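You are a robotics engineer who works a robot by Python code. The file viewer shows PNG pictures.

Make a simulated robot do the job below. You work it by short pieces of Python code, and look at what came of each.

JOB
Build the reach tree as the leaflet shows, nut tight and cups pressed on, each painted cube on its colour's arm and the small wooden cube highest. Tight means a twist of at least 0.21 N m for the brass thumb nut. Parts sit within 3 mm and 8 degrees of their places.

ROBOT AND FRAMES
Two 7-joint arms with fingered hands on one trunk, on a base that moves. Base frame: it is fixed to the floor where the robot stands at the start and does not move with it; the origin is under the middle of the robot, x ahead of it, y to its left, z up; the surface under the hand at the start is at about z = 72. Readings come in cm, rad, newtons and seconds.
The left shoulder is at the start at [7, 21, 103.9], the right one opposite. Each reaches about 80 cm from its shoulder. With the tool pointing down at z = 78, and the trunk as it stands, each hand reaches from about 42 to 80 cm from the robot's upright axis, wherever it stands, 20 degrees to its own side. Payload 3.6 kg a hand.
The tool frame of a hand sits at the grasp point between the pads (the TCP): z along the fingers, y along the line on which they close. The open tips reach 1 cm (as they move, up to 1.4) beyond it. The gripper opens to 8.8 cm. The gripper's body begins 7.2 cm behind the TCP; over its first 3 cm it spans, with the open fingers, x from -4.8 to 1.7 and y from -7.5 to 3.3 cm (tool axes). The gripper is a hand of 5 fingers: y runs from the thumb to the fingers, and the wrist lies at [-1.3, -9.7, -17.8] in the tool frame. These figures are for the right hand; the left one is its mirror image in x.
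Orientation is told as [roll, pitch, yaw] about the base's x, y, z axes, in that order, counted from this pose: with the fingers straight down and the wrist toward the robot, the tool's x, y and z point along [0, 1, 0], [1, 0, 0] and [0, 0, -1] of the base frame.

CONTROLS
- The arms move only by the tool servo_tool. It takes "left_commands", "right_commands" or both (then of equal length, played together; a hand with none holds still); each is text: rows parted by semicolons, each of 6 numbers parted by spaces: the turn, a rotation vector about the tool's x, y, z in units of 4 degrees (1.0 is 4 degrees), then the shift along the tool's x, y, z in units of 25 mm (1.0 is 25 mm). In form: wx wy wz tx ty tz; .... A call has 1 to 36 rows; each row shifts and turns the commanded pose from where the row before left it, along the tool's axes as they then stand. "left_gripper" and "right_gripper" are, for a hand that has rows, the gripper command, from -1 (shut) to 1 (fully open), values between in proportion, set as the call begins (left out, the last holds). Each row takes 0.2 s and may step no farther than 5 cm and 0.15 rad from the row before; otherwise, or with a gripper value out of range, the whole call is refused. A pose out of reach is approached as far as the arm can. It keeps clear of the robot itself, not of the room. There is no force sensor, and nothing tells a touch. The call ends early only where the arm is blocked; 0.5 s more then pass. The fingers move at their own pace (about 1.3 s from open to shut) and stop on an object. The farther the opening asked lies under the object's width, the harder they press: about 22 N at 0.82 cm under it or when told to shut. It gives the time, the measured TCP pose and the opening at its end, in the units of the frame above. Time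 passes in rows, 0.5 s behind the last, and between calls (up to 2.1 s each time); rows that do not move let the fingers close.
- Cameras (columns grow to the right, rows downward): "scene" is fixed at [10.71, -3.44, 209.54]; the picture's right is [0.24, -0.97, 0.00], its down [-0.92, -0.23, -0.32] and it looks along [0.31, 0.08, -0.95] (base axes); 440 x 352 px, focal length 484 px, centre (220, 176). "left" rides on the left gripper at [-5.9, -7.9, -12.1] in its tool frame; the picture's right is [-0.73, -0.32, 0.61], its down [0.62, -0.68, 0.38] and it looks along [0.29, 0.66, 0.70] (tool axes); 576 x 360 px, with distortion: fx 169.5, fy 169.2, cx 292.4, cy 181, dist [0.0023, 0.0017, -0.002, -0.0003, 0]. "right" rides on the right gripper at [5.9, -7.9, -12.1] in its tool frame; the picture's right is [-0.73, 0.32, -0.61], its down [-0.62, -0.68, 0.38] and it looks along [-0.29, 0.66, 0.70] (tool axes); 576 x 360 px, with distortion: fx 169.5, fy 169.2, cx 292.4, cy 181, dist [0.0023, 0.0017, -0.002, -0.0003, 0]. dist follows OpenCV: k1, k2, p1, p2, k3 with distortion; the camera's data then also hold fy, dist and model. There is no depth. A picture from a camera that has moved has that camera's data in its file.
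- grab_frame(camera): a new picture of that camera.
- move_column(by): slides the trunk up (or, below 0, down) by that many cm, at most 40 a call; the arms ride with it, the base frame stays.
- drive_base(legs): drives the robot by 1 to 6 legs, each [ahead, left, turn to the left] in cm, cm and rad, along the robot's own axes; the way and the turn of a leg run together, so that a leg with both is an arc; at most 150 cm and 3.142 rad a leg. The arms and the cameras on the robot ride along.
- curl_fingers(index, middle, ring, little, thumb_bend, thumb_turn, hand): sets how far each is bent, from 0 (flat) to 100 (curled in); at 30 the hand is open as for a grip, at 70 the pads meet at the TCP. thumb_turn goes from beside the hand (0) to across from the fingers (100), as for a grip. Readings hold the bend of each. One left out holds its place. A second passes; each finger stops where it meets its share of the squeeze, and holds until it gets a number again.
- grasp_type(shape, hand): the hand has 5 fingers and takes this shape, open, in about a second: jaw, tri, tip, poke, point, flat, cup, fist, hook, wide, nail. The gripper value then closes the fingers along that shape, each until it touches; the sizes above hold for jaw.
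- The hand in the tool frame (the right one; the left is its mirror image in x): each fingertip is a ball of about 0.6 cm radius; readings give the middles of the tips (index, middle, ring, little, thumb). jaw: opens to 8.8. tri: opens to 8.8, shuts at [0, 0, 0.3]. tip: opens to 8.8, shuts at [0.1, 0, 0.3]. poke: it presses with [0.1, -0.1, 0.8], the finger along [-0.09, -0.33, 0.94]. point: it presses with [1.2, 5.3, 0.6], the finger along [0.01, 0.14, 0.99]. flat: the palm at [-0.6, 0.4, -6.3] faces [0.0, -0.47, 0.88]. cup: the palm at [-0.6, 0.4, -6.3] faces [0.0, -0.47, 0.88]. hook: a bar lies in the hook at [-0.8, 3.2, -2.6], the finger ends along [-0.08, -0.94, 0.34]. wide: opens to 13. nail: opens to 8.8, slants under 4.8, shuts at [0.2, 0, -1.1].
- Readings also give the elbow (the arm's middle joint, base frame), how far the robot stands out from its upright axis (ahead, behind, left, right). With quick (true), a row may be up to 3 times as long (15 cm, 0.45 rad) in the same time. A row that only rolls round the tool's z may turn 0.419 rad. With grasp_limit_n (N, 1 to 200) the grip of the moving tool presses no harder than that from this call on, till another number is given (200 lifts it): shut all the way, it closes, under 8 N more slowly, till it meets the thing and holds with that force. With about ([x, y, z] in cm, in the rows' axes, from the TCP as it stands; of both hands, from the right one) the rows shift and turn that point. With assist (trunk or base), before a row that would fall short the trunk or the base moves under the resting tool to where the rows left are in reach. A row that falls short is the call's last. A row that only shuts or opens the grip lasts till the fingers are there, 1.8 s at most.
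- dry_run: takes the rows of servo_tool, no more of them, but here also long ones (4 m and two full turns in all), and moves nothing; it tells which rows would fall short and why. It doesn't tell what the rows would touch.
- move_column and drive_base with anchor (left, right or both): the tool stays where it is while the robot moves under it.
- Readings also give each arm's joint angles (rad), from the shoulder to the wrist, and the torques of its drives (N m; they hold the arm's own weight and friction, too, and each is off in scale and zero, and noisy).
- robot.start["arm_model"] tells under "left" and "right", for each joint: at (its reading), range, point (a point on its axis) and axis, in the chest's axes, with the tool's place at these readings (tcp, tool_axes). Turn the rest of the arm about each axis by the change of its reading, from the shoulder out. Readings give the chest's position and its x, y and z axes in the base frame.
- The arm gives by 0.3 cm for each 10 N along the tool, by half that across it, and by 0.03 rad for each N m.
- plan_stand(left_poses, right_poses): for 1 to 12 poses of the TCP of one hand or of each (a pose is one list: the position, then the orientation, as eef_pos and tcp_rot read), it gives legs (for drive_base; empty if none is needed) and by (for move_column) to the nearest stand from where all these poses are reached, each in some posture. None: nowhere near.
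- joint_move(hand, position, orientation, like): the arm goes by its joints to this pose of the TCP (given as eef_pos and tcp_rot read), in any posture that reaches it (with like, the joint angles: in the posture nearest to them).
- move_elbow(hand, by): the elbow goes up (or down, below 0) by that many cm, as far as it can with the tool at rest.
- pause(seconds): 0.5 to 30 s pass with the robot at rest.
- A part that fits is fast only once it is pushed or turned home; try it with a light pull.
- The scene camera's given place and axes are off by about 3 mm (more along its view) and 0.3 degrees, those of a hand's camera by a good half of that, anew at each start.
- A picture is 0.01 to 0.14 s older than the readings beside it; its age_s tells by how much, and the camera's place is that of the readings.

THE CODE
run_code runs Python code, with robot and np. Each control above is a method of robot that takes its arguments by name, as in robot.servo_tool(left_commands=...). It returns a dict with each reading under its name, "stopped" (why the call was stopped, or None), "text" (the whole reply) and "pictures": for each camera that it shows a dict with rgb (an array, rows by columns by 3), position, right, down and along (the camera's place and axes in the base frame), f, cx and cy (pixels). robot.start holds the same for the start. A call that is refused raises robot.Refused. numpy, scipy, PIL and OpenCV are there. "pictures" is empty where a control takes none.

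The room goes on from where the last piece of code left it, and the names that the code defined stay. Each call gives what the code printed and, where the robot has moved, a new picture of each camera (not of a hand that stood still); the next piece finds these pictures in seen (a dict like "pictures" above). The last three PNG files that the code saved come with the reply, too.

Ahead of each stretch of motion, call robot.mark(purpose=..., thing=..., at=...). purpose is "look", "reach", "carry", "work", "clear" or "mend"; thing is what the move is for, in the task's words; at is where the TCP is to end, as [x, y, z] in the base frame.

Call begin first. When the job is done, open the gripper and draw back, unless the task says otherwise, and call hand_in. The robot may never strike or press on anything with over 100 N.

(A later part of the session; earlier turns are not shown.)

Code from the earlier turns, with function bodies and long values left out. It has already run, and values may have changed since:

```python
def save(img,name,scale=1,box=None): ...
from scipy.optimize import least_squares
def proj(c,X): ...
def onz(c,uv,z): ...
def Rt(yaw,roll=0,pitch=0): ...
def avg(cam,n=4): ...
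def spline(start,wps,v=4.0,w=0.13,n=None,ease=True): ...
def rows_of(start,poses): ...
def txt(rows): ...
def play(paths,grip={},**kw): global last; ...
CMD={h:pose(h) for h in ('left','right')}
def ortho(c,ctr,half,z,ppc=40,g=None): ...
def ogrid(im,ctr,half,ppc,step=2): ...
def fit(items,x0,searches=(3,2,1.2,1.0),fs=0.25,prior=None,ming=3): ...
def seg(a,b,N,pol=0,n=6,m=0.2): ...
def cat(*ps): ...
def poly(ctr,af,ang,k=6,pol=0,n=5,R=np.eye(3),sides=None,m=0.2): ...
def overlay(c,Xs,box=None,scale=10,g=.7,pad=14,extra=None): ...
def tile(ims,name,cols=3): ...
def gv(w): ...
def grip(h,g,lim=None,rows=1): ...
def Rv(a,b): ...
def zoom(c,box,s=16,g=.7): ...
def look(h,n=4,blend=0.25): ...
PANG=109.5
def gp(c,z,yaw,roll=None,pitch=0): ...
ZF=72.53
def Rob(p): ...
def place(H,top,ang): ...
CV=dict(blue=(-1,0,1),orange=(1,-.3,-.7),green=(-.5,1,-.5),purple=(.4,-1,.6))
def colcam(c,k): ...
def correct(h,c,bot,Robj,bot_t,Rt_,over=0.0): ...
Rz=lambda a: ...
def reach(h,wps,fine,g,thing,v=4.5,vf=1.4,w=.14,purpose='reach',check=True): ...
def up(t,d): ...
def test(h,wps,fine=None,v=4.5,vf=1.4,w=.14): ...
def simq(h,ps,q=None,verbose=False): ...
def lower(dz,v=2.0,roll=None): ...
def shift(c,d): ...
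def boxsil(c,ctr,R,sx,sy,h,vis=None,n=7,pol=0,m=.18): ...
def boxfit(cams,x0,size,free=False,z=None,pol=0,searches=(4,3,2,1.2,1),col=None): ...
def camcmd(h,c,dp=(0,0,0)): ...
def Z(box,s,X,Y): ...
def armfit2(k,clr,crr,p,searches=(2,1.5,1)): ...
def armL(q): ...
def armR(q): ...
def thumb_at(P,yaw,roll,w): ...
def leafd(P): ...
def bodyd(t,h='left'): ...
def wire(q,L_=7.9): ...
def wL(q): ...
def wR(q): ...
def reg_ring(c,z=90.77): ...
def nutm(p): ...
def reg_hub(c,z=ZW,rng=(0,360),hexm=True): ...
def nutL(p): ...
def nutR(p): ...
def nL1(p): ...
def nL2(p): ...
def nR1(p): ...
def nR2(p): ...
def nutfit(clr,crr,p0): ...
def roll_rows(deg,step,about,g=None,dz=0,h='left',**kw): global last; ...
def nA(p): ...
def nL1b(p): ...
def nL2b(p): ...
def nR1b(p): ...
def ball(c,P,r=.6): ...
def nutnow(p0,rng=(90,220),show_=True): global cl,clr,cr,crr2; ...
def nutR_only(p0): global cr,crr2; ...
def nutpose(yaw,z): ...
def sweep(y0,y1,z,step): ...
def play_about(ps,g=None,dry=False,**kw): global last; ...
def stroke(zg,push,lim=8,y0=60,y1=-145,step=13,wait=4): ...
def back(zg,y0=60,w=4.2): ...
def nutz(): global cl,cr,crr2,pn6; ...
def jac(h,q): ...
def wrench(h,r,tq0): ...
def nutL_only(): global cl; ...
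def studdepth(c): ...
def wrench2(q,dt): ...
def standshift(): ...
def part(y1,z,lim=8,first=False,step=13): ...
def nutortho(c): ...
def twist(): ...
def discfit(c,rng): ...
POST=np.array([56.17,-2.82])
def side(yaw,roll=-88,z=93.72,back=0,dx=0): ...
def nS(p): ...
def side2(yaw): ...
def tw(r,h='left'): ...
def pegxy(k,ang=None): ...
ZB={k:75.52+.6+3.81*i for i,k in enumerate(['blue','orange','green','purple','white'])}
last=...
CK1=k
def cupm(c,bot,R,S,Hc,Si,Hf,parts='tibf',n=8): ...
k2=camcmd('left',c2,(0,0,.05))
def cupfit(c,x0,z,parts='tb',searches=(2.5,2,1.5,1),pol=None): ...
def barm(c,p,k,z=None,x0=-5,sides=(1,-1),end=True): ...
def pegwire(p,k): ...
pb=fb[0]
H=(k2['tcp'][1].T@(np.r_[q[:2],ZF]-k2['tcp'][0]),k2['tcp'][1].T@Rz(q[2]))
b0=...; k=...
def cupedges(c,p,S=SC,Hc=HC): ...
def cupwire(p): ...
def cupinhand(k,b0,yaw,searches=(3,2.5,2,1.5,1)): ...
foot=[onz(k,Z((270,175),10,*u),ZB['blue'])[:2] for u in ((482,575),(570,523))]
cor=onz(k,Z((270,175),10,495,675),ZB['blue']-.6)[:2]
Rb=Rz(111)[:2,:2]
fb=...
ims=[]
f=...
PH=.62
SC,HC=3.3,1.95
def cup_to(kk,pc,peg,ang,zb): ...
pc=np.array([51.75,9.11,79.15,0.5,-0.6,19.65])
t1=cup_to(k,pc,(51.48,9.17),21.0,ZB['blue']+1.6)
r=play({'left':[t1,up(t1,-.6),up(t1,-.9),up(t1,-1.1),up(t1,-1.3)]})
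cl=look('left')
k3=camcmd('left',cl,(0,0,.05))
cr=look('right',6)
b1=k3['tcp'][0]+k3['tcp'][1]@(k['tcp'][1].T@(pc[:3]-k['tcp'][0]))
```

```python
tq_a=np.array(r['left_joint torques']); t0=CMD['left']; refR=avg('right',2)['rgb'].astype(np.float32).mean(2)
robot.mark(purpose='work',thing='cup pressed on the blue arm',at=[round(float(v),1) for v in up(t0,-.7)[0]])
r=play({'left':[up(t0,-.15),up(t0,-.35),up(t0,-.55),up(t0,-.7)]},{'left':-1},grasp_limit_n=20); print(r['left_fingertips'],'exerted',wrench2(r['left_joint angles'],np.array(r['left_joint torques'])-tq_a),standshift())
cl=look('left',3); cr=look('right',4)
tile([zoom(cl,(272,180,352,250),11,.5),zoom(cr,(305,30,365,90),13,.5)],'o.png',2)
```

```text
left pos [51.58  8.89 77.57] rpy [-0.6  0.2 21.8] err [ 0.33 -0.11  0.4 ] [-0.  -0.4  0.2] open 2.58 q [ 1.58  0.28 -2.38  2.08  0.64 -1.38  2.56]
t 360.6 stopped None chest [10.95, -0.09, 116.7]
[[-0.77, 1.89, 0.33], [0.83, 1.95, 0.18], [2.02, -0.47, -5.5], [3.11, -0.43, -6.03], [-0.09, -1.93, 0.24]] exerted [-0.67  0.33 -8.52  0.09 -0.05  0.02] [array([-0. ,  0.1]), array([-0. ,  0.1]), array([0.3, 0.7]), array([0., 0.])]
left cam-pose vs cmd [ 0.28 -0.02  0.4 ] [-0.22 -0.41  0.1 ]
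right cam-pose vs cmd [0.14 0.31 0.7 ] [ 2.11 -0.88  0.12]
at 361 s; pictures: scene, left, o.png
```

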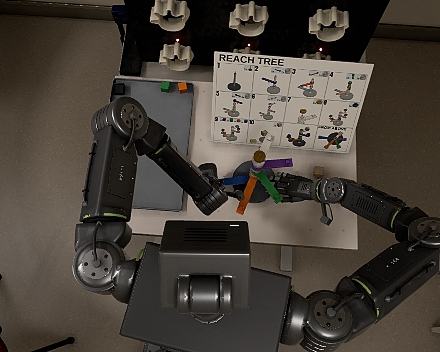

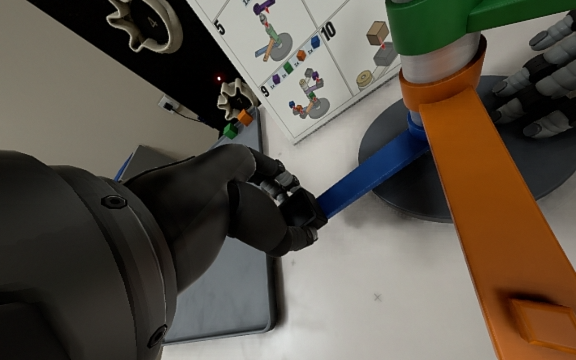

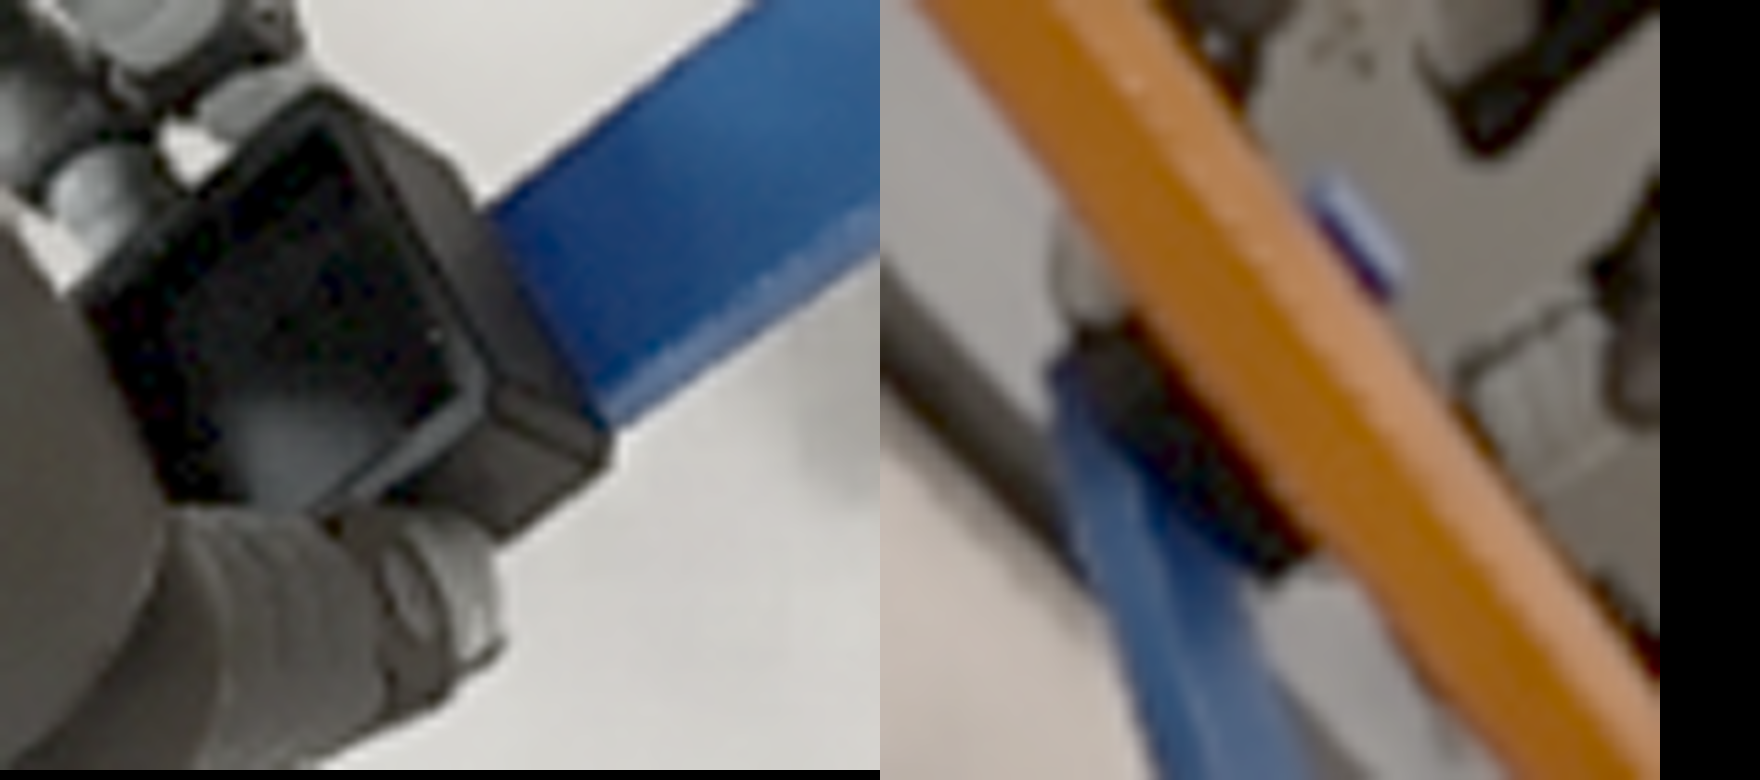

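```python
t0=CMD['left']
r=play({'left':[up(t0,-.2),up(t0,-.38)]}); print(r['left_fingertips'][:2],r['left_fingertips'][4],'exerted',wrench2(r['left_joint angles'],np.array(r['left_joint torques'])-tq_a),standshift())
ca=look('left',2); cb=avg('right',3)
r=play({'left':[up(t0,.1),up(t0,.4),up(t0,.58)]}); print('exerted',wrench2(r['left_joint angles'],np.array(r['left_joint torques'])-tq_a),standshift())
cl=look('left',2); cr=avg('right',3)
tile([zoom(ca,(272,180,352,250),8,.5),zoom(cb,(305,30,365,90),10,.5),zoom(cl,(272,180,352,250),8,.5),zoom(cr,(305,30,365,90),10,.5)],'o.png',2)
```

```text
left pos [51.57  8.83 77.57] rpy [-0.9  0.2 21.8] err [ 0.32 -0.17  0.78] [-0.2 -0.5  0.2] open 2.61 q [ 1.57  0.28 -2.38  2.08  0.64 -1.38  2.55]
t 361.3 stopped None chest [10.81, -0.06, 116.8]
[[-0.77, 1.89, 0.33], [0.83, 1.95, 0.18]] [-0.05, -2.0, 0.25] exerted [  0.9   -0.43 -17.42  -0.04   0.11  -0.13] [array([0.4, 0.1]), array([ 1. , -1.1]), array([2. , 0.8]), array([ 0.2, -0. ])]
left cam-pose vs cmd [0.24 0.   0.7 ] [-0.32 -0.41  0.22]
left pos [51.49  8.84 77.69] rpy [-0.7  0.3 21.9] err [ 0.24 -0.16 -0.06] [-0.1 -0.3  0.3] open 2.52 q [ 1.6   0.28 -2.39  2.1   0.66 -1.38  2.56]
t 362.7 stopped None chest [11.13, -0.04, 116.29]
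exerted [-0.93 -0.28  2.58 -0.02  0.01 -0.02] [array([ 0.2, -0.5]), array([-0.1, -1.1]), array([-1. ,  0.5]), array([0., 0.])]
left cam-pose vs cmd [ 0.13  0.06 -0.05] [-0.14 -0.19  0.09]
at 363 s; pictures: scene, o.png
```

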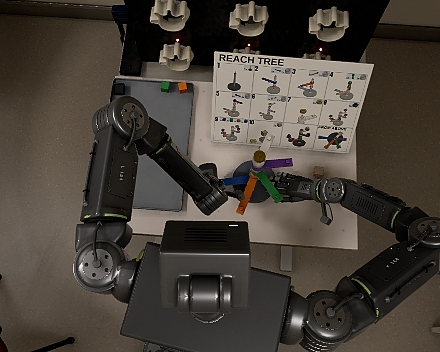

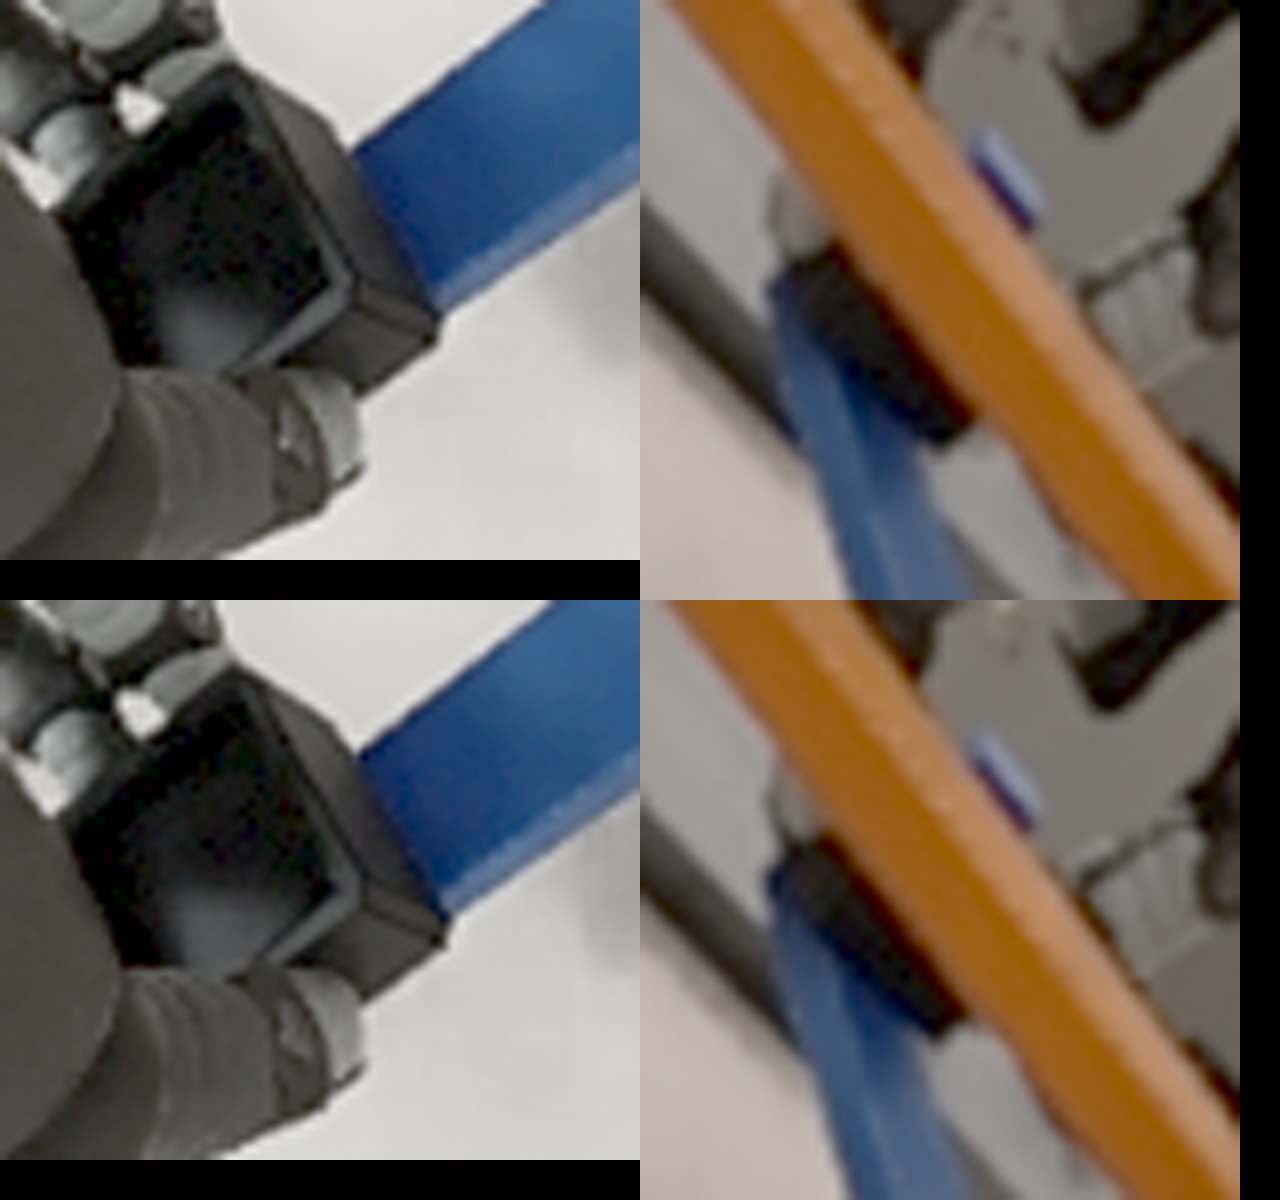

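```python
r=play({'left':[up(CMD['left'],.17)]}); print('exerted',wrench2(r['left_joint angles'],np.array(r['left_joint torques'])-tq_a),standshift())
c3=look('left',2); c4=avg('right',3)
tile([zoom(cl,(272,180,352,250),8,.5),zoom(cr,(305,30,365,90),10,.5),zoom(c3,(272,180,352,250),8,.5),zoom(c4,(305,30,365,90),10,.5)],'o.png',2)
```

```text
left pos [51.43  8.85 77.68] rpy [-0.7  0.3 21.9] err [ 0.18 -0.15 -0.24] [-0.1 -0.3  0.3] open 2.48 q [ 1.6   0.28 -2.39  2.1   0.66 -1.38  2.56]
t 363.2 stopped None chest [11.16, -0.05, 116.3]
exerted [-1.11  1.7   8.42 -0.16  0.05 -0.19] [array([-0. , -0.6]), array([ 0.1, -0.2]), array([0.2, 0.9]), array([-0. ,  0.1])]
left cam-pose vs cmd [ 0.24  0.1  -0.03] [-0.13 -0.25  0.15]
at 363 s; pictures: scene, o.png
```

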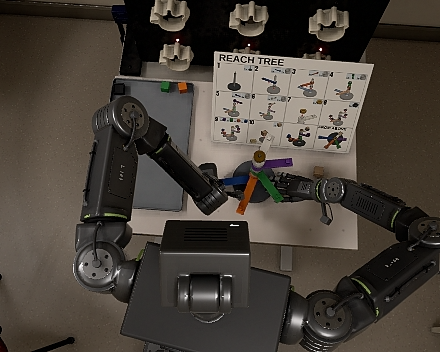

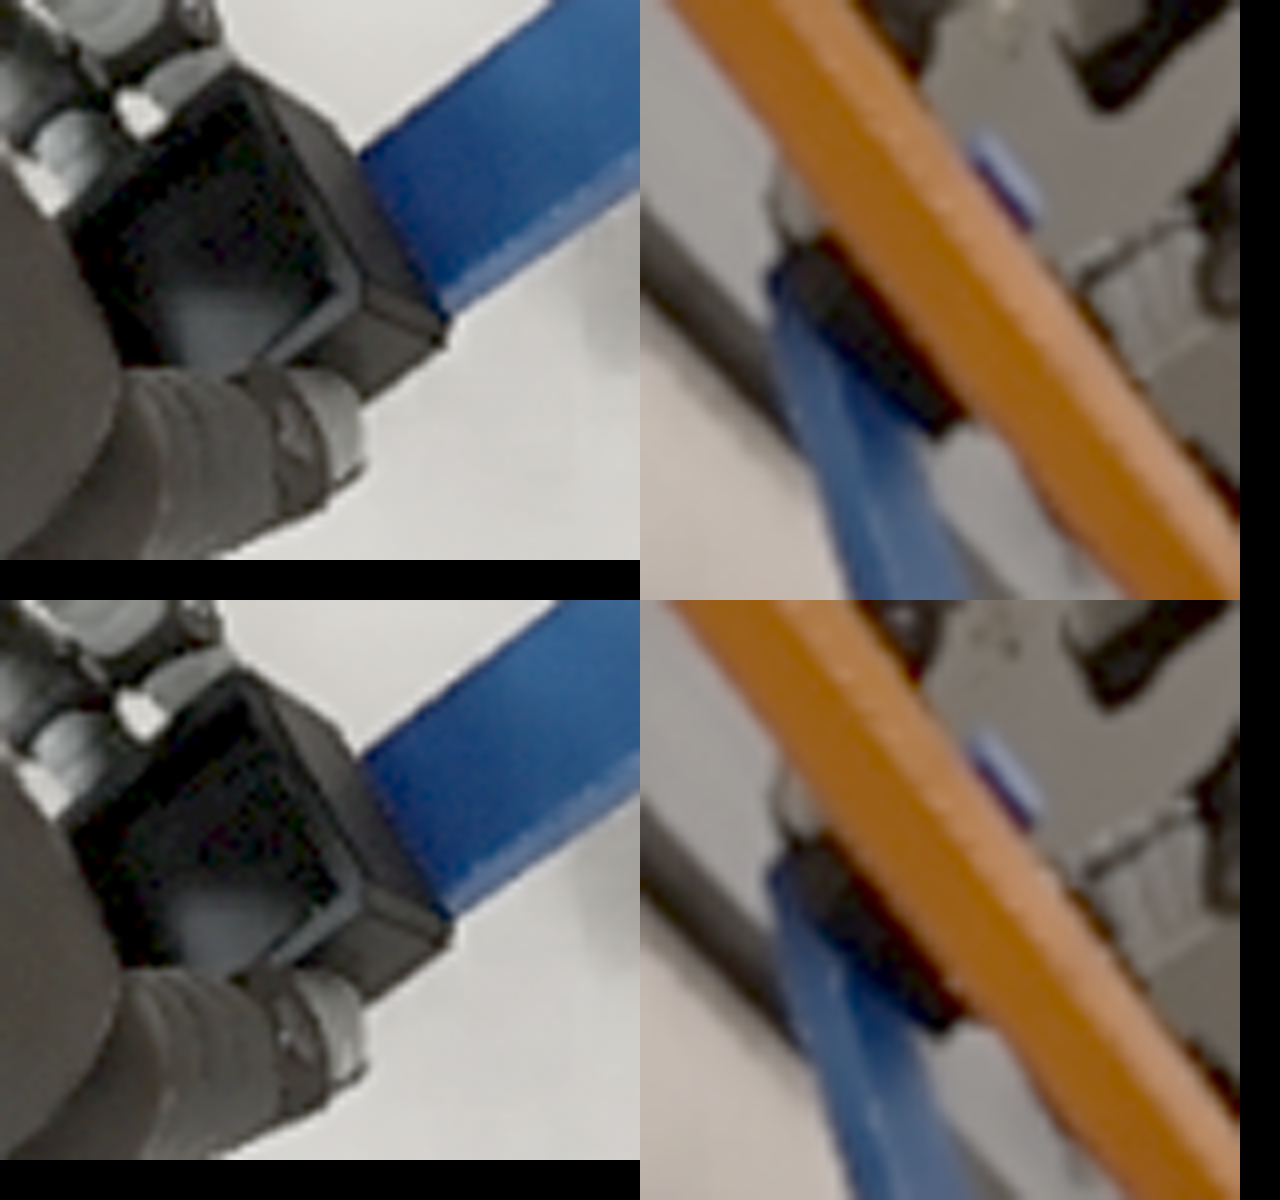

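```python
KS=['blue','orange','green','purple','white']; ANG={k_:PANG+60*i+(1.3 if i==0 else -1) for i,k_ in enumerate(KS)}
q0=np.array(last['left_joint angles'])
for k_ in KS[1:]:
    for j in range(4):
        yaw=(ANG[k_]+90*j+180)%360-180
        if -140<yaw<90:
            t=gp(pegxy(k_),ZB[k_]+1.15,yaw,0); x=robot.dry_run(left_commands=txt(rows_of(CMD['left'],[up(CMD['left'],20),up(t,12 if k_!='white' else 6),up(t,3),up(t,-.6)]))); print(k_,round(yaw),x['text'].split('\n')[0][:170])
```

```text
orange -102 every row is in reach
orange -12 every row is in reach
orange 78 left hand would fall short: row 2, 3, 4 (row 2: the arm would meet the robot's body; short by 0.8 cm and 0.07 rad; another posture of the arm reaches the last pose; with 
green -132 every row is in reach
green -42 every row is in reach
green 48 left hand would fall short: row 2, 3, 4 (row 2: the arm would meet the robot's body; short by 1.3 cm and 0.035 rad; no clear posture reaches the last pose from here; it d
purple -72 every row is in reach
purple 18 every row is in reach
white -12 every row is in reach
white 78 left hand would fall short: row 2, 3, 4 (row 2: the arm would meet the robot's body; short by 2.1 cm and 0.122 rad; no clear posture reaches the last pose from here; it d
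white -102 every row is in reach
at 363 s; pictures: scene
```

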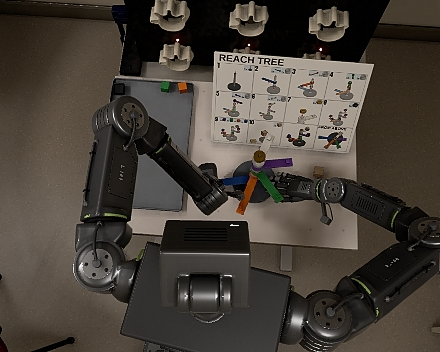

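```python
t0=CMD['left']; r=play({'left':[up(t0,-.35),up(t0,-.75)]})
robot.mark(purpose='clear',thing='cup on the blue arm',at=[round(float(v),1) for v in up(t0,3)[0]])
t0=CMD['left']; r=play({'left':[up(t0,.15),up(t0,.35),up(t0,.4)]},{'left':gv(4.3)},grasp_limit_n=14)
CBL=camcmd('left',look('left',3),(0,0,.05))
c2xy=np.array([51.35,40.55]); yaw=-36.3; ex_=Rt(yaw)[:2,0]
t=gp(c2xy-0.55*ex_,73.95,yaw,0); p,R=CMD['left']
A=[(p+[0,0,3],R),(np.array([52,20,83.]),Rt(0,0)),(np.array([51.3,34,81.]),Rt(-28,0)),up(t,4.5)]
ps=test('left',A,[up(t,2.4)]); q=None
for i in range(0,len(ps),3): q=simq('left',ps[i:i+3],q,verbose=True)
r=reach('left',A,[up(t,2.4)],None,'cup',vf=1.6)
if r:
    cl=look('left'); k=camcmd('left',cl,(0,0,.05))
    f=cupfit(k,[*c2xy,53.7],ZF,'tb',(4,3,2,1.5,1)); print(f[:3]); q=f[0]
    im=ortho(k,(51,41.5),4,73.75,90,.5); tile([overlay(k,cupm(k,np.r_[q[:2],ZF],Rz(q[2]),SC,HC,2.75,1.15,'tb')[0],scale=12,g=.5),ogrid(im,(51,41.5),4,90,1)],'o.png',2)
```

```text
left pos [51.45  8.78 77.51] rpy [-0.7  0.2 21.9] err [ 0.2  -0.22  0.34] [-0.1 -0.4  0.3] open 2.49 q [ 1.59  0.28 -2.39  2.09  0.65 -1.38  2.56]
t 364.2 stopped None chest [11.01, -0.03, 116.33]
left pos [51.31  8.92 77.53] rpy [-0.6  0.5 21.7] err [ 0.06 -0.08 -0.04] [-0.1 -0.   0. ] open 4.37 q [ 1.59  0.28 -2.38  2.1   0.66 -1.38  2.56]
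t 365.4 stopped None chest [10.92, -0.06, 116.47]
left cam-pose vs cmd [0.21 0.03 0.13] [-0.17 -0.16  0.03]
12 every row is in reach
q [ 1.8   0.6  -2.52  2.3   0.45 -1.18  2.28] e 0.0 elbow [ 43.79  36.8  120.22] maxstep 0.19 min|q6| 1.18 min elbow z 117
q [ 1.82  1.27 -2.52  2.23  0.37 -0.66  1.36] e 0.0 elbow [ 28.53  49.69 116.96] maxstep 0.33 min|q6| 0.66 min elbow z 117
q [ 1.85  1.51 -2.53  1.86  1.72 -0.3  -0.49] e 0.02 elbow [ 21.74  51.38 115.26] maxstep 0.74 min|q6| 0.30 min elbow z 115
q [ 1.7   1.44 -2.48  1.74  2.21 -0.25 -1.  ] e 0.01 elbow [ 23.62  51.06 115.01] maxstep 0.34 min|q6| 0.25 min elbow z 115
12 rows: every row is in reach
left pos [51.19 39.79 76.76] rpy [  0.2  -0.4 -36.3] err [ 0.13 -0.29  0.11] [-0.1 -0.4 -0. ] open 4.38 q [ 1.74  1.46 -2.51  1.77  2.13 -0.24 -0.92]
t 369.2 stopped None chest [10.92, 0.13, 116.13]
  elbow [23.19, 51.17, 114.82] tips [[-0.84, 2.83, 0.4], [0.71, 2.67, 0.32], [0.0, -2.79, 0.22]]
left cam-pose vs cmd [ 0.2   0.   -0.04] [-0.15 -0.45  0.19]
(array([51.41, 40.6 , 53.32]), 0.15946238622019565, 42)
at 369 s; pictures: scene, left, o.png
```

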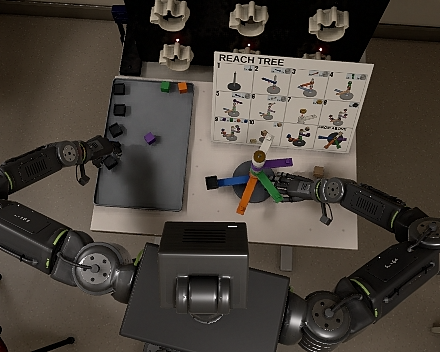

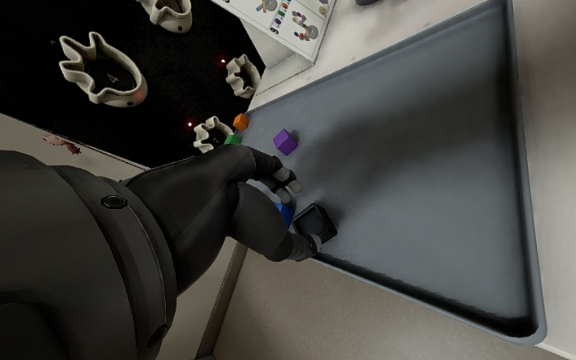

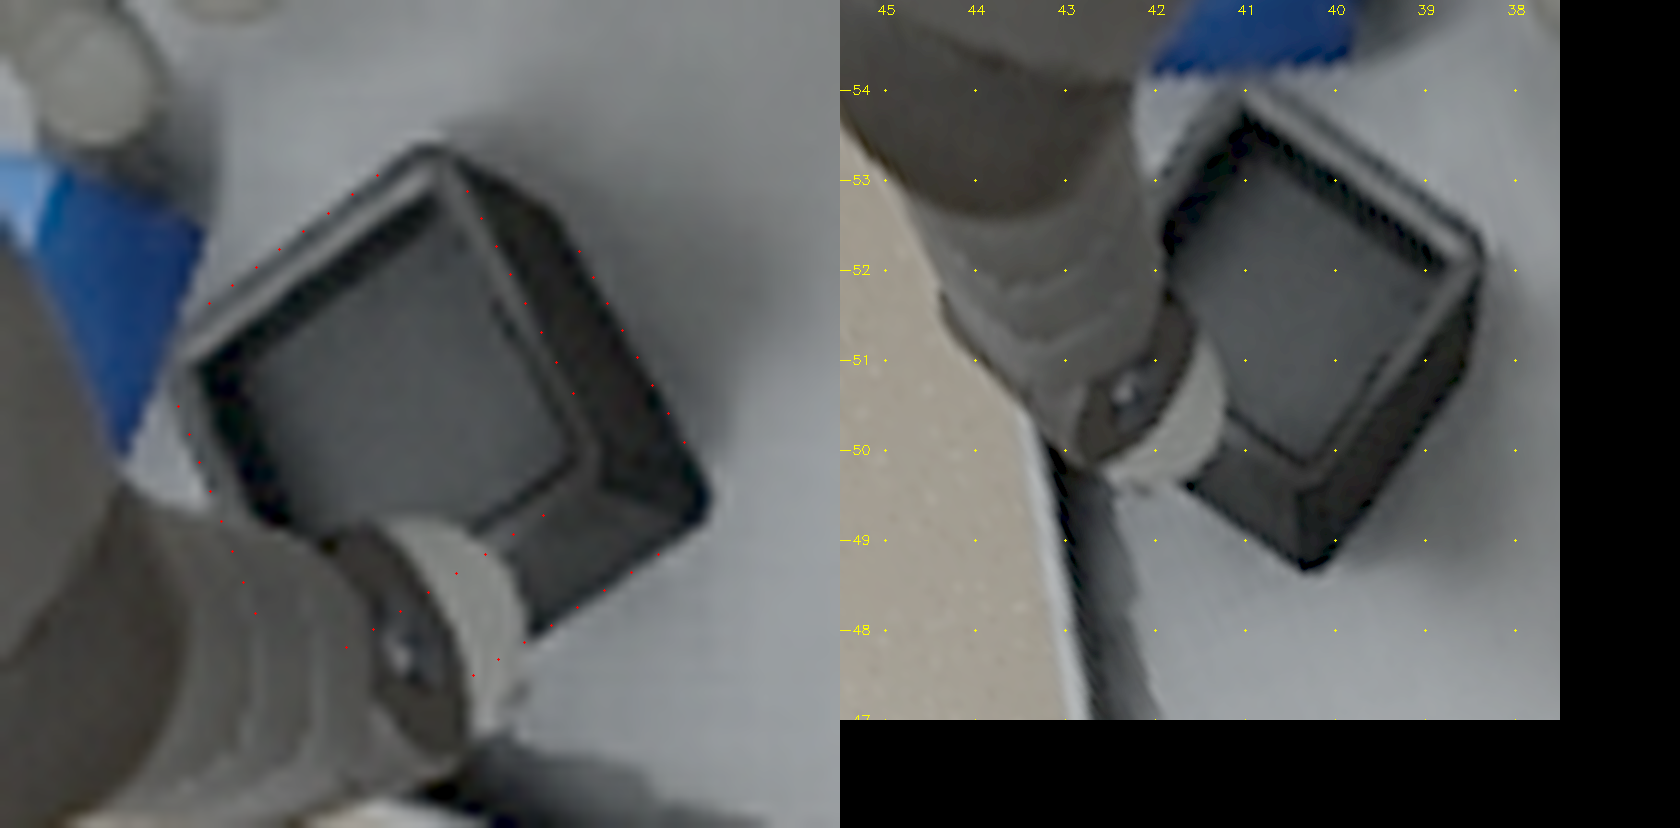

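```python
def pick_cup(xy,yaw,offx=0.0,w=4.0,z=73.72,h0=2.4,pitch=0,offy=0.05):
    global H,k2
    R=Rt(yaw,0,pitch); t=(np.r_[xy,z]-R@np.array([offx,offy,.3]),R)
    robot.mark(purpose='reach',thing='cup',at=[round(float(v),1) for v in t[0]])
    r=play({'left':[up(t,h0*.68),up(t,h0*.28),t]},{'left':gv(w)}); print('  ',[r['left_fingertips'][i] for i in (0,1,4)])
    if r['left_eef_pos'][2]-t[0][2]>0.3: print('held up?'); return None
    r=grip('left',-1,14)
    k2=camcmd('left',look('left',3),(0,0,.05))
    H=(k2['tcp'][1].T@(np.r_[xy+R[:2,1]*(0.2-offy),ZF]-k2['tcp'][0]),k2['tcp'][1].T@Rz(yaw)); print('  H',H[0]); return r
def hover_peg(kk,yaw,via,hov=3.4,x0=-5):
    global cl,k,pc,pb
    P=pegxy(kk,ANG[kk])-[.2,.03]
    W=[up(CMD['left'],4)]+[place(H,p,a) for p,a in via]+[place(H,(*P,ZB[kk]+PH+hov),yaw)]
    r=reach('left',W,None,None,'cup for the %s arm'%kk,v=4,purpose='carry')
    if r is None: return
    cl=look('left'); k=camcmd('left',cl,(0,0,.05)); b0=k['tcp'][0]+k['tcp'][1]@H[0]
    pc=cupinhand(k,b0,yaw); pb=np.r_[P,ANG[kk]]
    u=proj(k,np.r_[P,ZB[kk]])[0].astype(int)
    tile([overlay(k,cupedges(k,pc)[0],scale=10,g=.5,box=(270,178,365,275),extra=pegwire(pb,kk)),ogrid(ortho(k,P,4,ZB[kk],110,.6),P,4,110,1)],'o.png',2); return r
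r=pick_cup(q[:2],q[2]-90,offx=.12)
if r: r=hover_peg('green',ANG['green']-270,[((50,26,88),-30),((48,4,90.5),-36)])
```

```text
left pos [51.51 40.17 74.08] rpy [  0.2  -0.4 -36.6] err [ 0.22 -0.36  0.06] [-0.1 -0.4  0.1] open 3.9 q [ 1.49  1.4  -2.32  1.68  2.43 -0.21 -1.23]
t 370.3 stopped None chest [10.93, 0.12, 116.13]
   [[-0.69, 2.63, 0.42], [0.69, 2.66, 0.42], [-0.02, -2.73, 0.22]]
left pos [51.42 40.35 74.01] rpy [  0.1  -0.4 -36.6] err [ 0.13 -0.18 -0.01] [-0.2 -0.4  0.1] open 2.81 q [ 1.48  1.4  -2.31  1.68  2.44 -0.21 -1.24]
t 371.8 stopped None chest [10.93, 0.13, 116.13]
  tips [[-0.74, 2.02, 0.31], [0.83, 1.97, 0.27], [2.0, -0.6, -5.11], [2.95, -0.62, -5.51], [0.07, -2.25, 0.18]]
left cam-pose vs cmd [ 0.19 -0.02 -0.02] [-0.12 -0.35 -0.07]
  H [0.12 0.2  1.54]
16 rows: every row is in reach
left pos [ 49.53 -10.    89.27] rpy [  0.2  -0.6 -41.5] err [ 0.08 -0.08 -0.03] [-0.2 -0.4 -0. ] open 2.78 q [ 1.52  0.24 -1.81  2.08  0.75 -1.16  1.34]
t 377.3 stopped None chest [10.93, -0.1, 115.23]
  elbow [48.19, 25.79, 113.1] tips [[-0.74, 2.02, 0.31], [0.73, 1.95, 0.41], [-0.05, -2.1, 0.19]]
left cam-pose vs cmd [ 0.2  -0.07 -0.13] [-0.12 -0.35  0.02]
cup (array([ 49.65,  -9.82,  87.69,  -0.69,  -2.18, -39.17]), 0.14816124519306717, 57) in tool [0.21 0.08 1.66]
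at 377 s; pictures: scene, left, o.png
```

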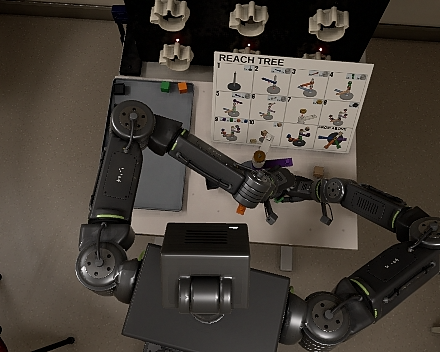

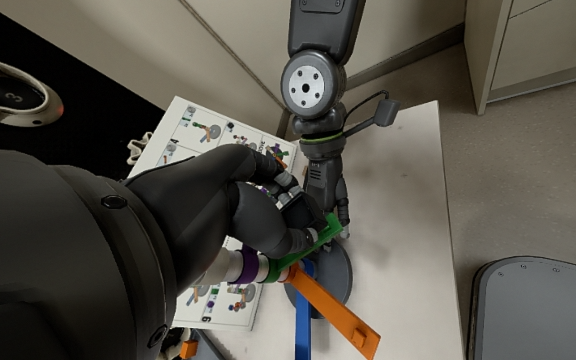

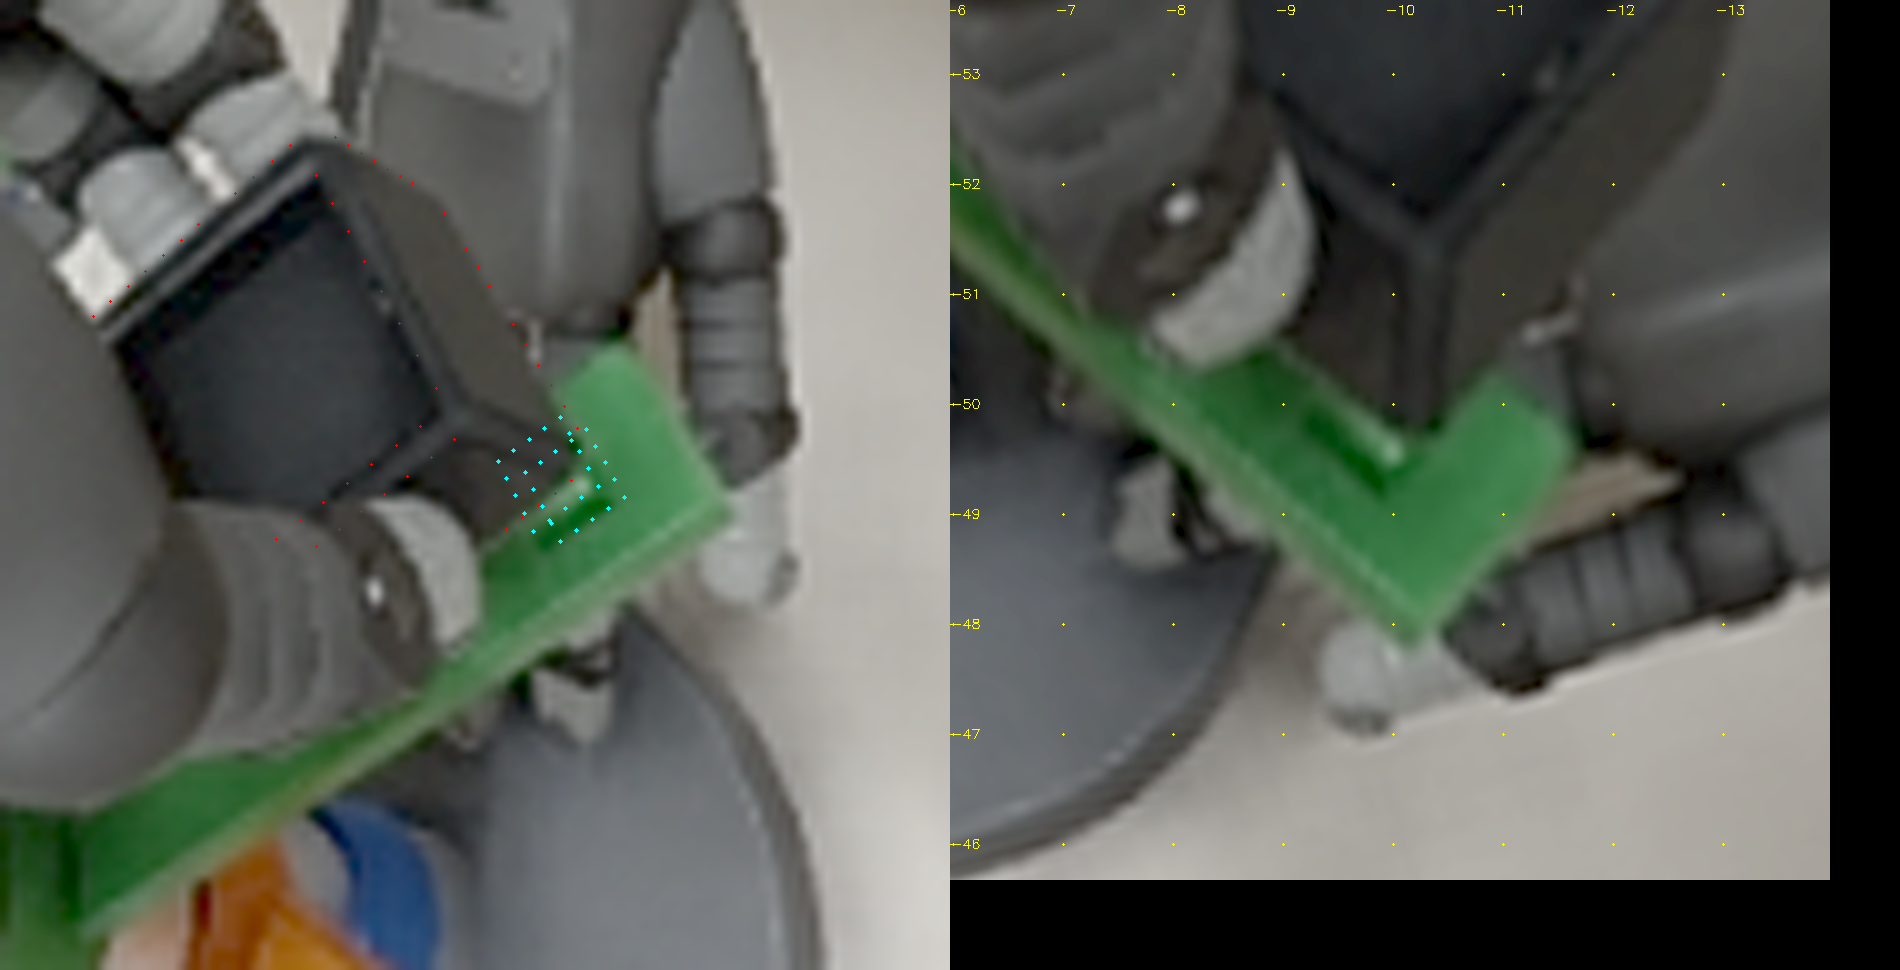

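```python
def cupinhand(k,b0,yaw,searches=(3,2.5,2,1.5,1),zt=1.5):
    Rk=k['tcp'][1]; z=k['tcp'][0][2]-zt
    f=fit([(k,lambda p:cupedges(k,p,3.37,1.98))],[b0[0],b0[1],z,0,0,yaw],searches,fs=.4,ming=1.0,prior=lambda p:np.r_[(p[2]-z)/.02,p[3:5]*.03]); print('cup',f[:3],'in tool',Rk.T@(f[0][:3]-k['tcp'][0])); return f[0]
pc=cupinhand(k,pc[:3],-40)
def pegfit(k,kk,p0,x0=-5,sides=(1,-1),end=True):
    fb=fit([(colcam(k,kk) if kk in CV else k,lambda p:barm(k,p,kk,x0=x0,sides=sides,end=end))],p0,(3,2,1.5,1),fs=.4); print('bar',fb[:3]); return fb[0]
def gm(p):
    R=Rz(p[2]); o_=np.r_[p[:2],ZB['green']]
    return cat(seg(o_+R@[-7,-1.06,-.6],o_+R@[1.2,-1.06,-.6],R@[0,-1,0],-1,24,0),seg(o_+R@[.6,1.06,0],o_+R@[1.2,1.06,0],R@[0,1,0],-1,6,0),seg(o_+R@[1.4,.85,0],o_+R@[1.4,-.85,0],R[:,0],-1,8,0))
fb=fit([(colcam(k,'green'),gm)],[49.8,-9.89,228],(3,2,1.5,1),fs=.4); print(fb[:3]); pb=fb[0]
tile([overlay(k,cupedges(k,pc,3.37,1.98)[0],scale=13,g=.5,box=(274,182,350,250),extra=np.vstack([pegwire(pb,'green'),gm(pb)[0]]))],'o.png',1)
```

```text
cup (array([ 49.52,  -9.69,  87.85,   2.75,  -0.26, -38.44]), 0.19042764710185897, 50) in tool [ 0.22 -0.1   1.5 ]
(array([ 49.65,  -9.97, 229.42]), 0.22781739910286736, 38)
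at 377 s; pictures: o.png
```

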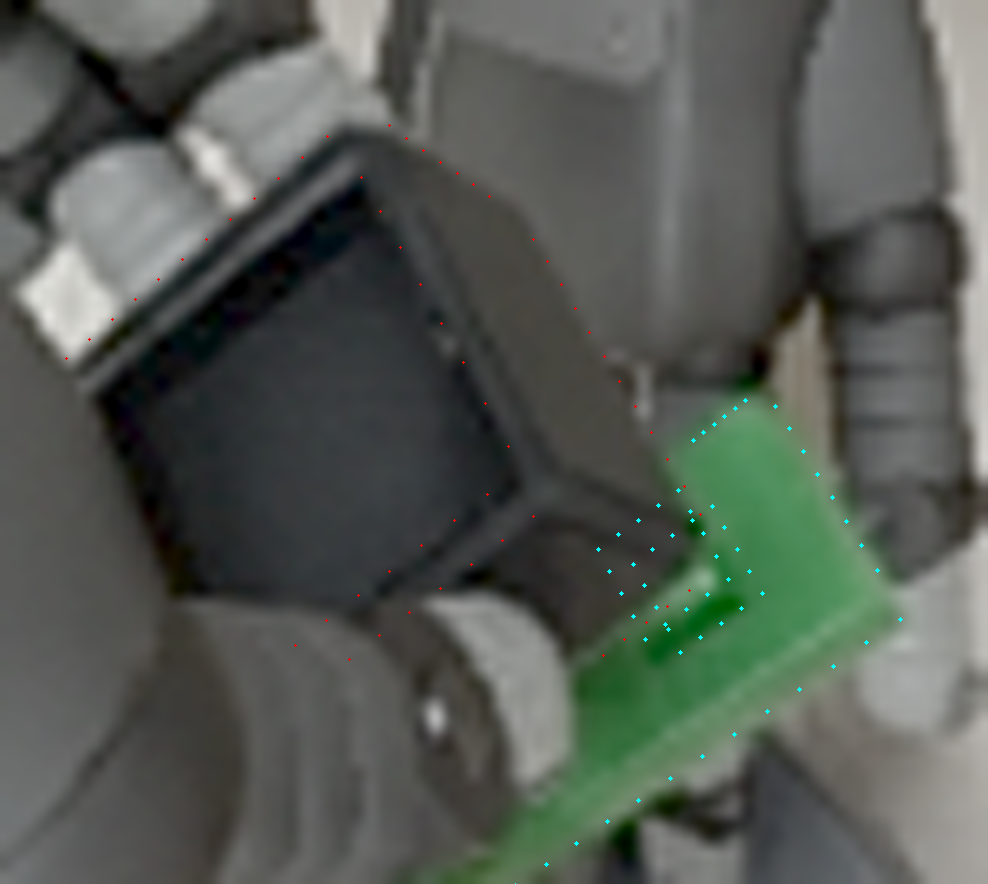

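```python
def cuplines(k,box,s,L,yaw,zt=1.5,S=3.25,Hc=1.92):
    h=S/2; E={'ft':((h,h,Hc),(h,-h,Hc)),'sb':((h,-h,0),(-h,-h,0)),'st':((h,-h,Hc),(-h,-h,Hc)),'nt':((-h,-h,Hc),(-h,h,Hc)),'nb':((-h,-h,0),(-h,h,0)),'up':((h-.05,-h+.05,Hc),(h-.05,-h+.05,0))}
    z=k['tcp'][0][2]-zt
    def res(q):
        p=np.r_[q[:2],z,q[2:5]]; R=Rob(p); o=[]
        for n,pts in L.items():
            a,b=proj(k,np.array([p[:3]+R@np.array(e) for e in E[n]])); d=(b-a)/np.linalg.norm(b-a)
            for u in pts: v=Z(box,s,*u)-a; o.append(v[0]*d[1]-v[1]*d[0])
        return np.r_[o,q[2:4]*.05]
    f=least_squares(res,[*k['tcp'][0][:2],0,0,yaw]); p=np.r_[f.x[:2],z,f.x[2:]]; Rk=k['tcp'][1]
    print('cup',p,'in tool',Rk.T@(p[:3]-k['tcp'][0]),'tilt in tool',Rk.T@np.r_[p[3:5],0],'res',f.fun.round(1)); return p
L2={'ft':[(75,372),(340,132)],'sb':[(520,212),(700,520)],'st':[(385,150),(560,470)],'nt':[(550,505),(440,585)],'nb':[(700,555),(575,660)],'up':[(385,128),(515,208)]}
pc=cuplines(k,(274,182),13,L2,-41.5)
L1={'ft':[(85,335),(375,102)],'sb':[(550,190),(725,520)],'st':[(420,120),(580,450)],'nt':[(570,500),(420,605)],'nb':[(720,565),(590,655)],'up':[(400,100),(545,185)]}
p_=cuplines(k,(272,180),13,L1,-41.5)
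L3={'ft':[(70,290),(320,92)],'sb':[(455,160),(612,440)],'st':[(350,105),(497,375)],'nt':[(490,420),(370,500)],'nb':[(605,478),(500,552)],'up':[(345,90),(450,155)]}
p_=cuplines(k3,(272,180),11,L3,21); print(pegfit(k3,'blue',[51.5,9.12,111],x0=-8,end=False) if False else '')
def bl(p):
    R=Rz(p[1]); o_=np.r_[np.array([51.48,9.17])+p[0]*R[:2,1],ZB['blue']]
    return cat(seg(o_+R@[-8,1.06,-.6],o_+R@[-2.2,1.06,-.6],R@[0,1,0],-1,20,0),seg(o_+R@[-8,-1.06,0],o_+R@[-2.2,-1.06,0],R@[0,-1,0],-1,20,0))
fb_=fit([(colcam(k3,'blue'),bl)],[0,111],(3,2,1)); print('blue bar axis through',np.array([51.48,9.17])+fb_[0][0]*Rz(fb_[0][1])[:2,1],fb_[0])
foot=[onz(k,Z((274,182),13,*u),ZB['green'])[:2] for u in ((657,662),(745,600))]; print(foot,np.mean(foot,0)+Rz(229)[:2,:2]@[0,.45])
print(onz(k,Z((274,182),13,708,578),ZB['green']+.6)[:2]+Rz(229)[:2,:2]@[-.42,.42])
```

```text
cup [ 49.51  -9.81  87.85  -0.74   0.35 -39.57] in tool [ 0.13 -0.04  1.5 ] tilt in tool [-0.23 -0.79 -0.01] res [-0.4 -0.1 -0.  -0.2  0.  -0.1  0.3 -0.1 -0.5  0.1  0.4 -0.  -0.   0. ]
cup [ 49.68 -10.13  87.85  -1.05  -1.45 -43.47] in tool [-0.   0.3  1.5] tilt in tool [-1.78  0.17 -0.  ] res [ 0.6  1.  -0.2  0.  -0.   0.1 -0.1  0.   0.5  0.8 -0.   0.2 -0.1 -0.1]
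cup [51.49  9.13 76.42  1.26 -0.64 21.17] in tool [0.04 0.29 1.5 ] tilt in tool [-1.06  0.93  0.  ] res [ 0.3  0.4 -0.3 -0.1 -0.4  0.2  0.1 -0.2  0.4  0.6  0.2  0.4  0.1 -0. ]

blue bar axis through [51.41  9.14] [  0.07 110.9 ]
[array([49.79, -9.19]), array([49.15, -9.92])] [49.81 -9.85]
[49.8  -9.94]
at 377 s; pictures: none, as the robot has not moved
```

```python
def cup_on(kk,peg,yaw):
    global cl,tq_a
    t1=cup_to(k,pc,peg,yaw,ZB[kk]+1.6); e0=last['left_eef_pos'][2]-CMD['left'][0][2]
    robot.mark(purpose='carry',thing='cup for the %s arm'%kk,at=[round(float(v),1) for v in up(t1,-1.6)[0]])
    r=play({'left':spline(CMD['left'],[t1],v=1.3,w=.06,ease=False)+[up(t1,-.6),up(t1,-.9),up(t1,-1.1),up(t1,-1.3)]}); tq_a=np.array(r['left_joint torques'])
    ez=r['left_eef_pos'][2]-CMD['left'][0][2]; print('  ',[r['left_fingertips'][i] for i in (0,1,4)],tq_a,'ez',round(ez,2),'was',round(e0,2))
    cl=look('left',3); save(zoom(cl,(268,178,358,258),11,.5),'o.png')
    return ez-e0<0.2
def cup_press(kk,d=1.08):
    global cl,ca
    t0=CMD['left']; robot.mark(purpose='work',thing='cup pressed on the %s arm'%kk,at=[round(float(v),1) for v in up(t0,-.35)[0]]); z0=last['left_eef_pos'][2]
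    r=play({'left':[up(t0,-d*s) for s in (.17,.4,.63,.85,1)]},{'left':-1},grasp_limit_n=20); z1=r['left_eef_pos'][2]
    print('  went down',round(z0-z1,2),[r['left_fingertips'][i] for i in (0,1,4)],'exerted',wrench2(r['left_joint angles'],np.array(r['left_joint torques'])-tq_a)); ca=look('left',2)
    r=play({'left':[up(t0,-.55),up(t0,-.2),up(t0,-.02)]}); w=wrench2(r['left_joint angles'],np.array(r['left_joint torques'])-tq_a)
    print('  pull: rose',round(r['left_eef_pos'][2]-z1,2),'exerted',w); cl=look('left',2)
    tile([zoom(c,(268,178,358,258),9,.5) for c in (ca,cl)],'o.png',2); return w
ok=cup_on('green',(49.81,-9.89),-41.0)
if ok: w=cup_press('green')
```

```text
left pos [ 49.95 -10.21  85.51] rpy [  0.9  -0.3 -42.8] err [ 0.21 -0.19  0.02] [ 0.  -0.4  0.2] open 2.53 q [ 1.45  0.23 -1.86  2.02  0.67 -1.11  1.31]
t 379.1 stopped None chest [10.89, -0.1, 115.23]
   [[-0.75, 1.73, 0.21], [0.68, 1.71, 0.27], [0.0, -1.81, 0.13]] [11.47  1.    6.24 -0.32 -0.63 -0.06 -0.01] ez 0.02 was -0.03
left cam-pose vs cmd [ 0.19  0.1  -0.02] [-0.07 -0.4   0.17]
left pos [ 49.99 -10.1   84.99] rpy [  0.8  -0.6 -42.9] err [ 0.25 -0.08  0.58] [-0.3 -0.6  0.1] open 2.47 q [ 1.44  0.23 -1.86  2.01  0.65 -1.11  1.31]
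t 380.8 stopped None chest [10.97, -0.0, 115.16]
  went down 0.52 [[-0.71, 2.03, 0.36], [0.66, 2.0, 0.37], [-0.09, -2.38, 0.28]] exerted [ -1.27  -1.37 -12.05   0.05  -0.     0.01]
left cam-pose vs cmd [0.19 0.07 0.3 ] [-0.05 -0.39  0.26]
left pos [ 49.86 -10.26  85.47] rpy [  0.9  -0.5 -42.7] err [ 0.12 -0.24  0.  ] [-0.1 -0.5  0.2] open 1.9 q [ 1.46  0.23 -1.87  2.02  0.67 -1.1   1.32]
t 382.4 stopped None chest [11.07, -0.07, 115.11]
  pull: rose 0.48 exerted [-3.05  0.04  2.2   0.11 -0.06  0.1 ]
left cam-pose vs cmd [0.29 0.05 0.01] [-0.07 -0.44  0.14]
at 382 s; pictures: scene, left, o.png
```

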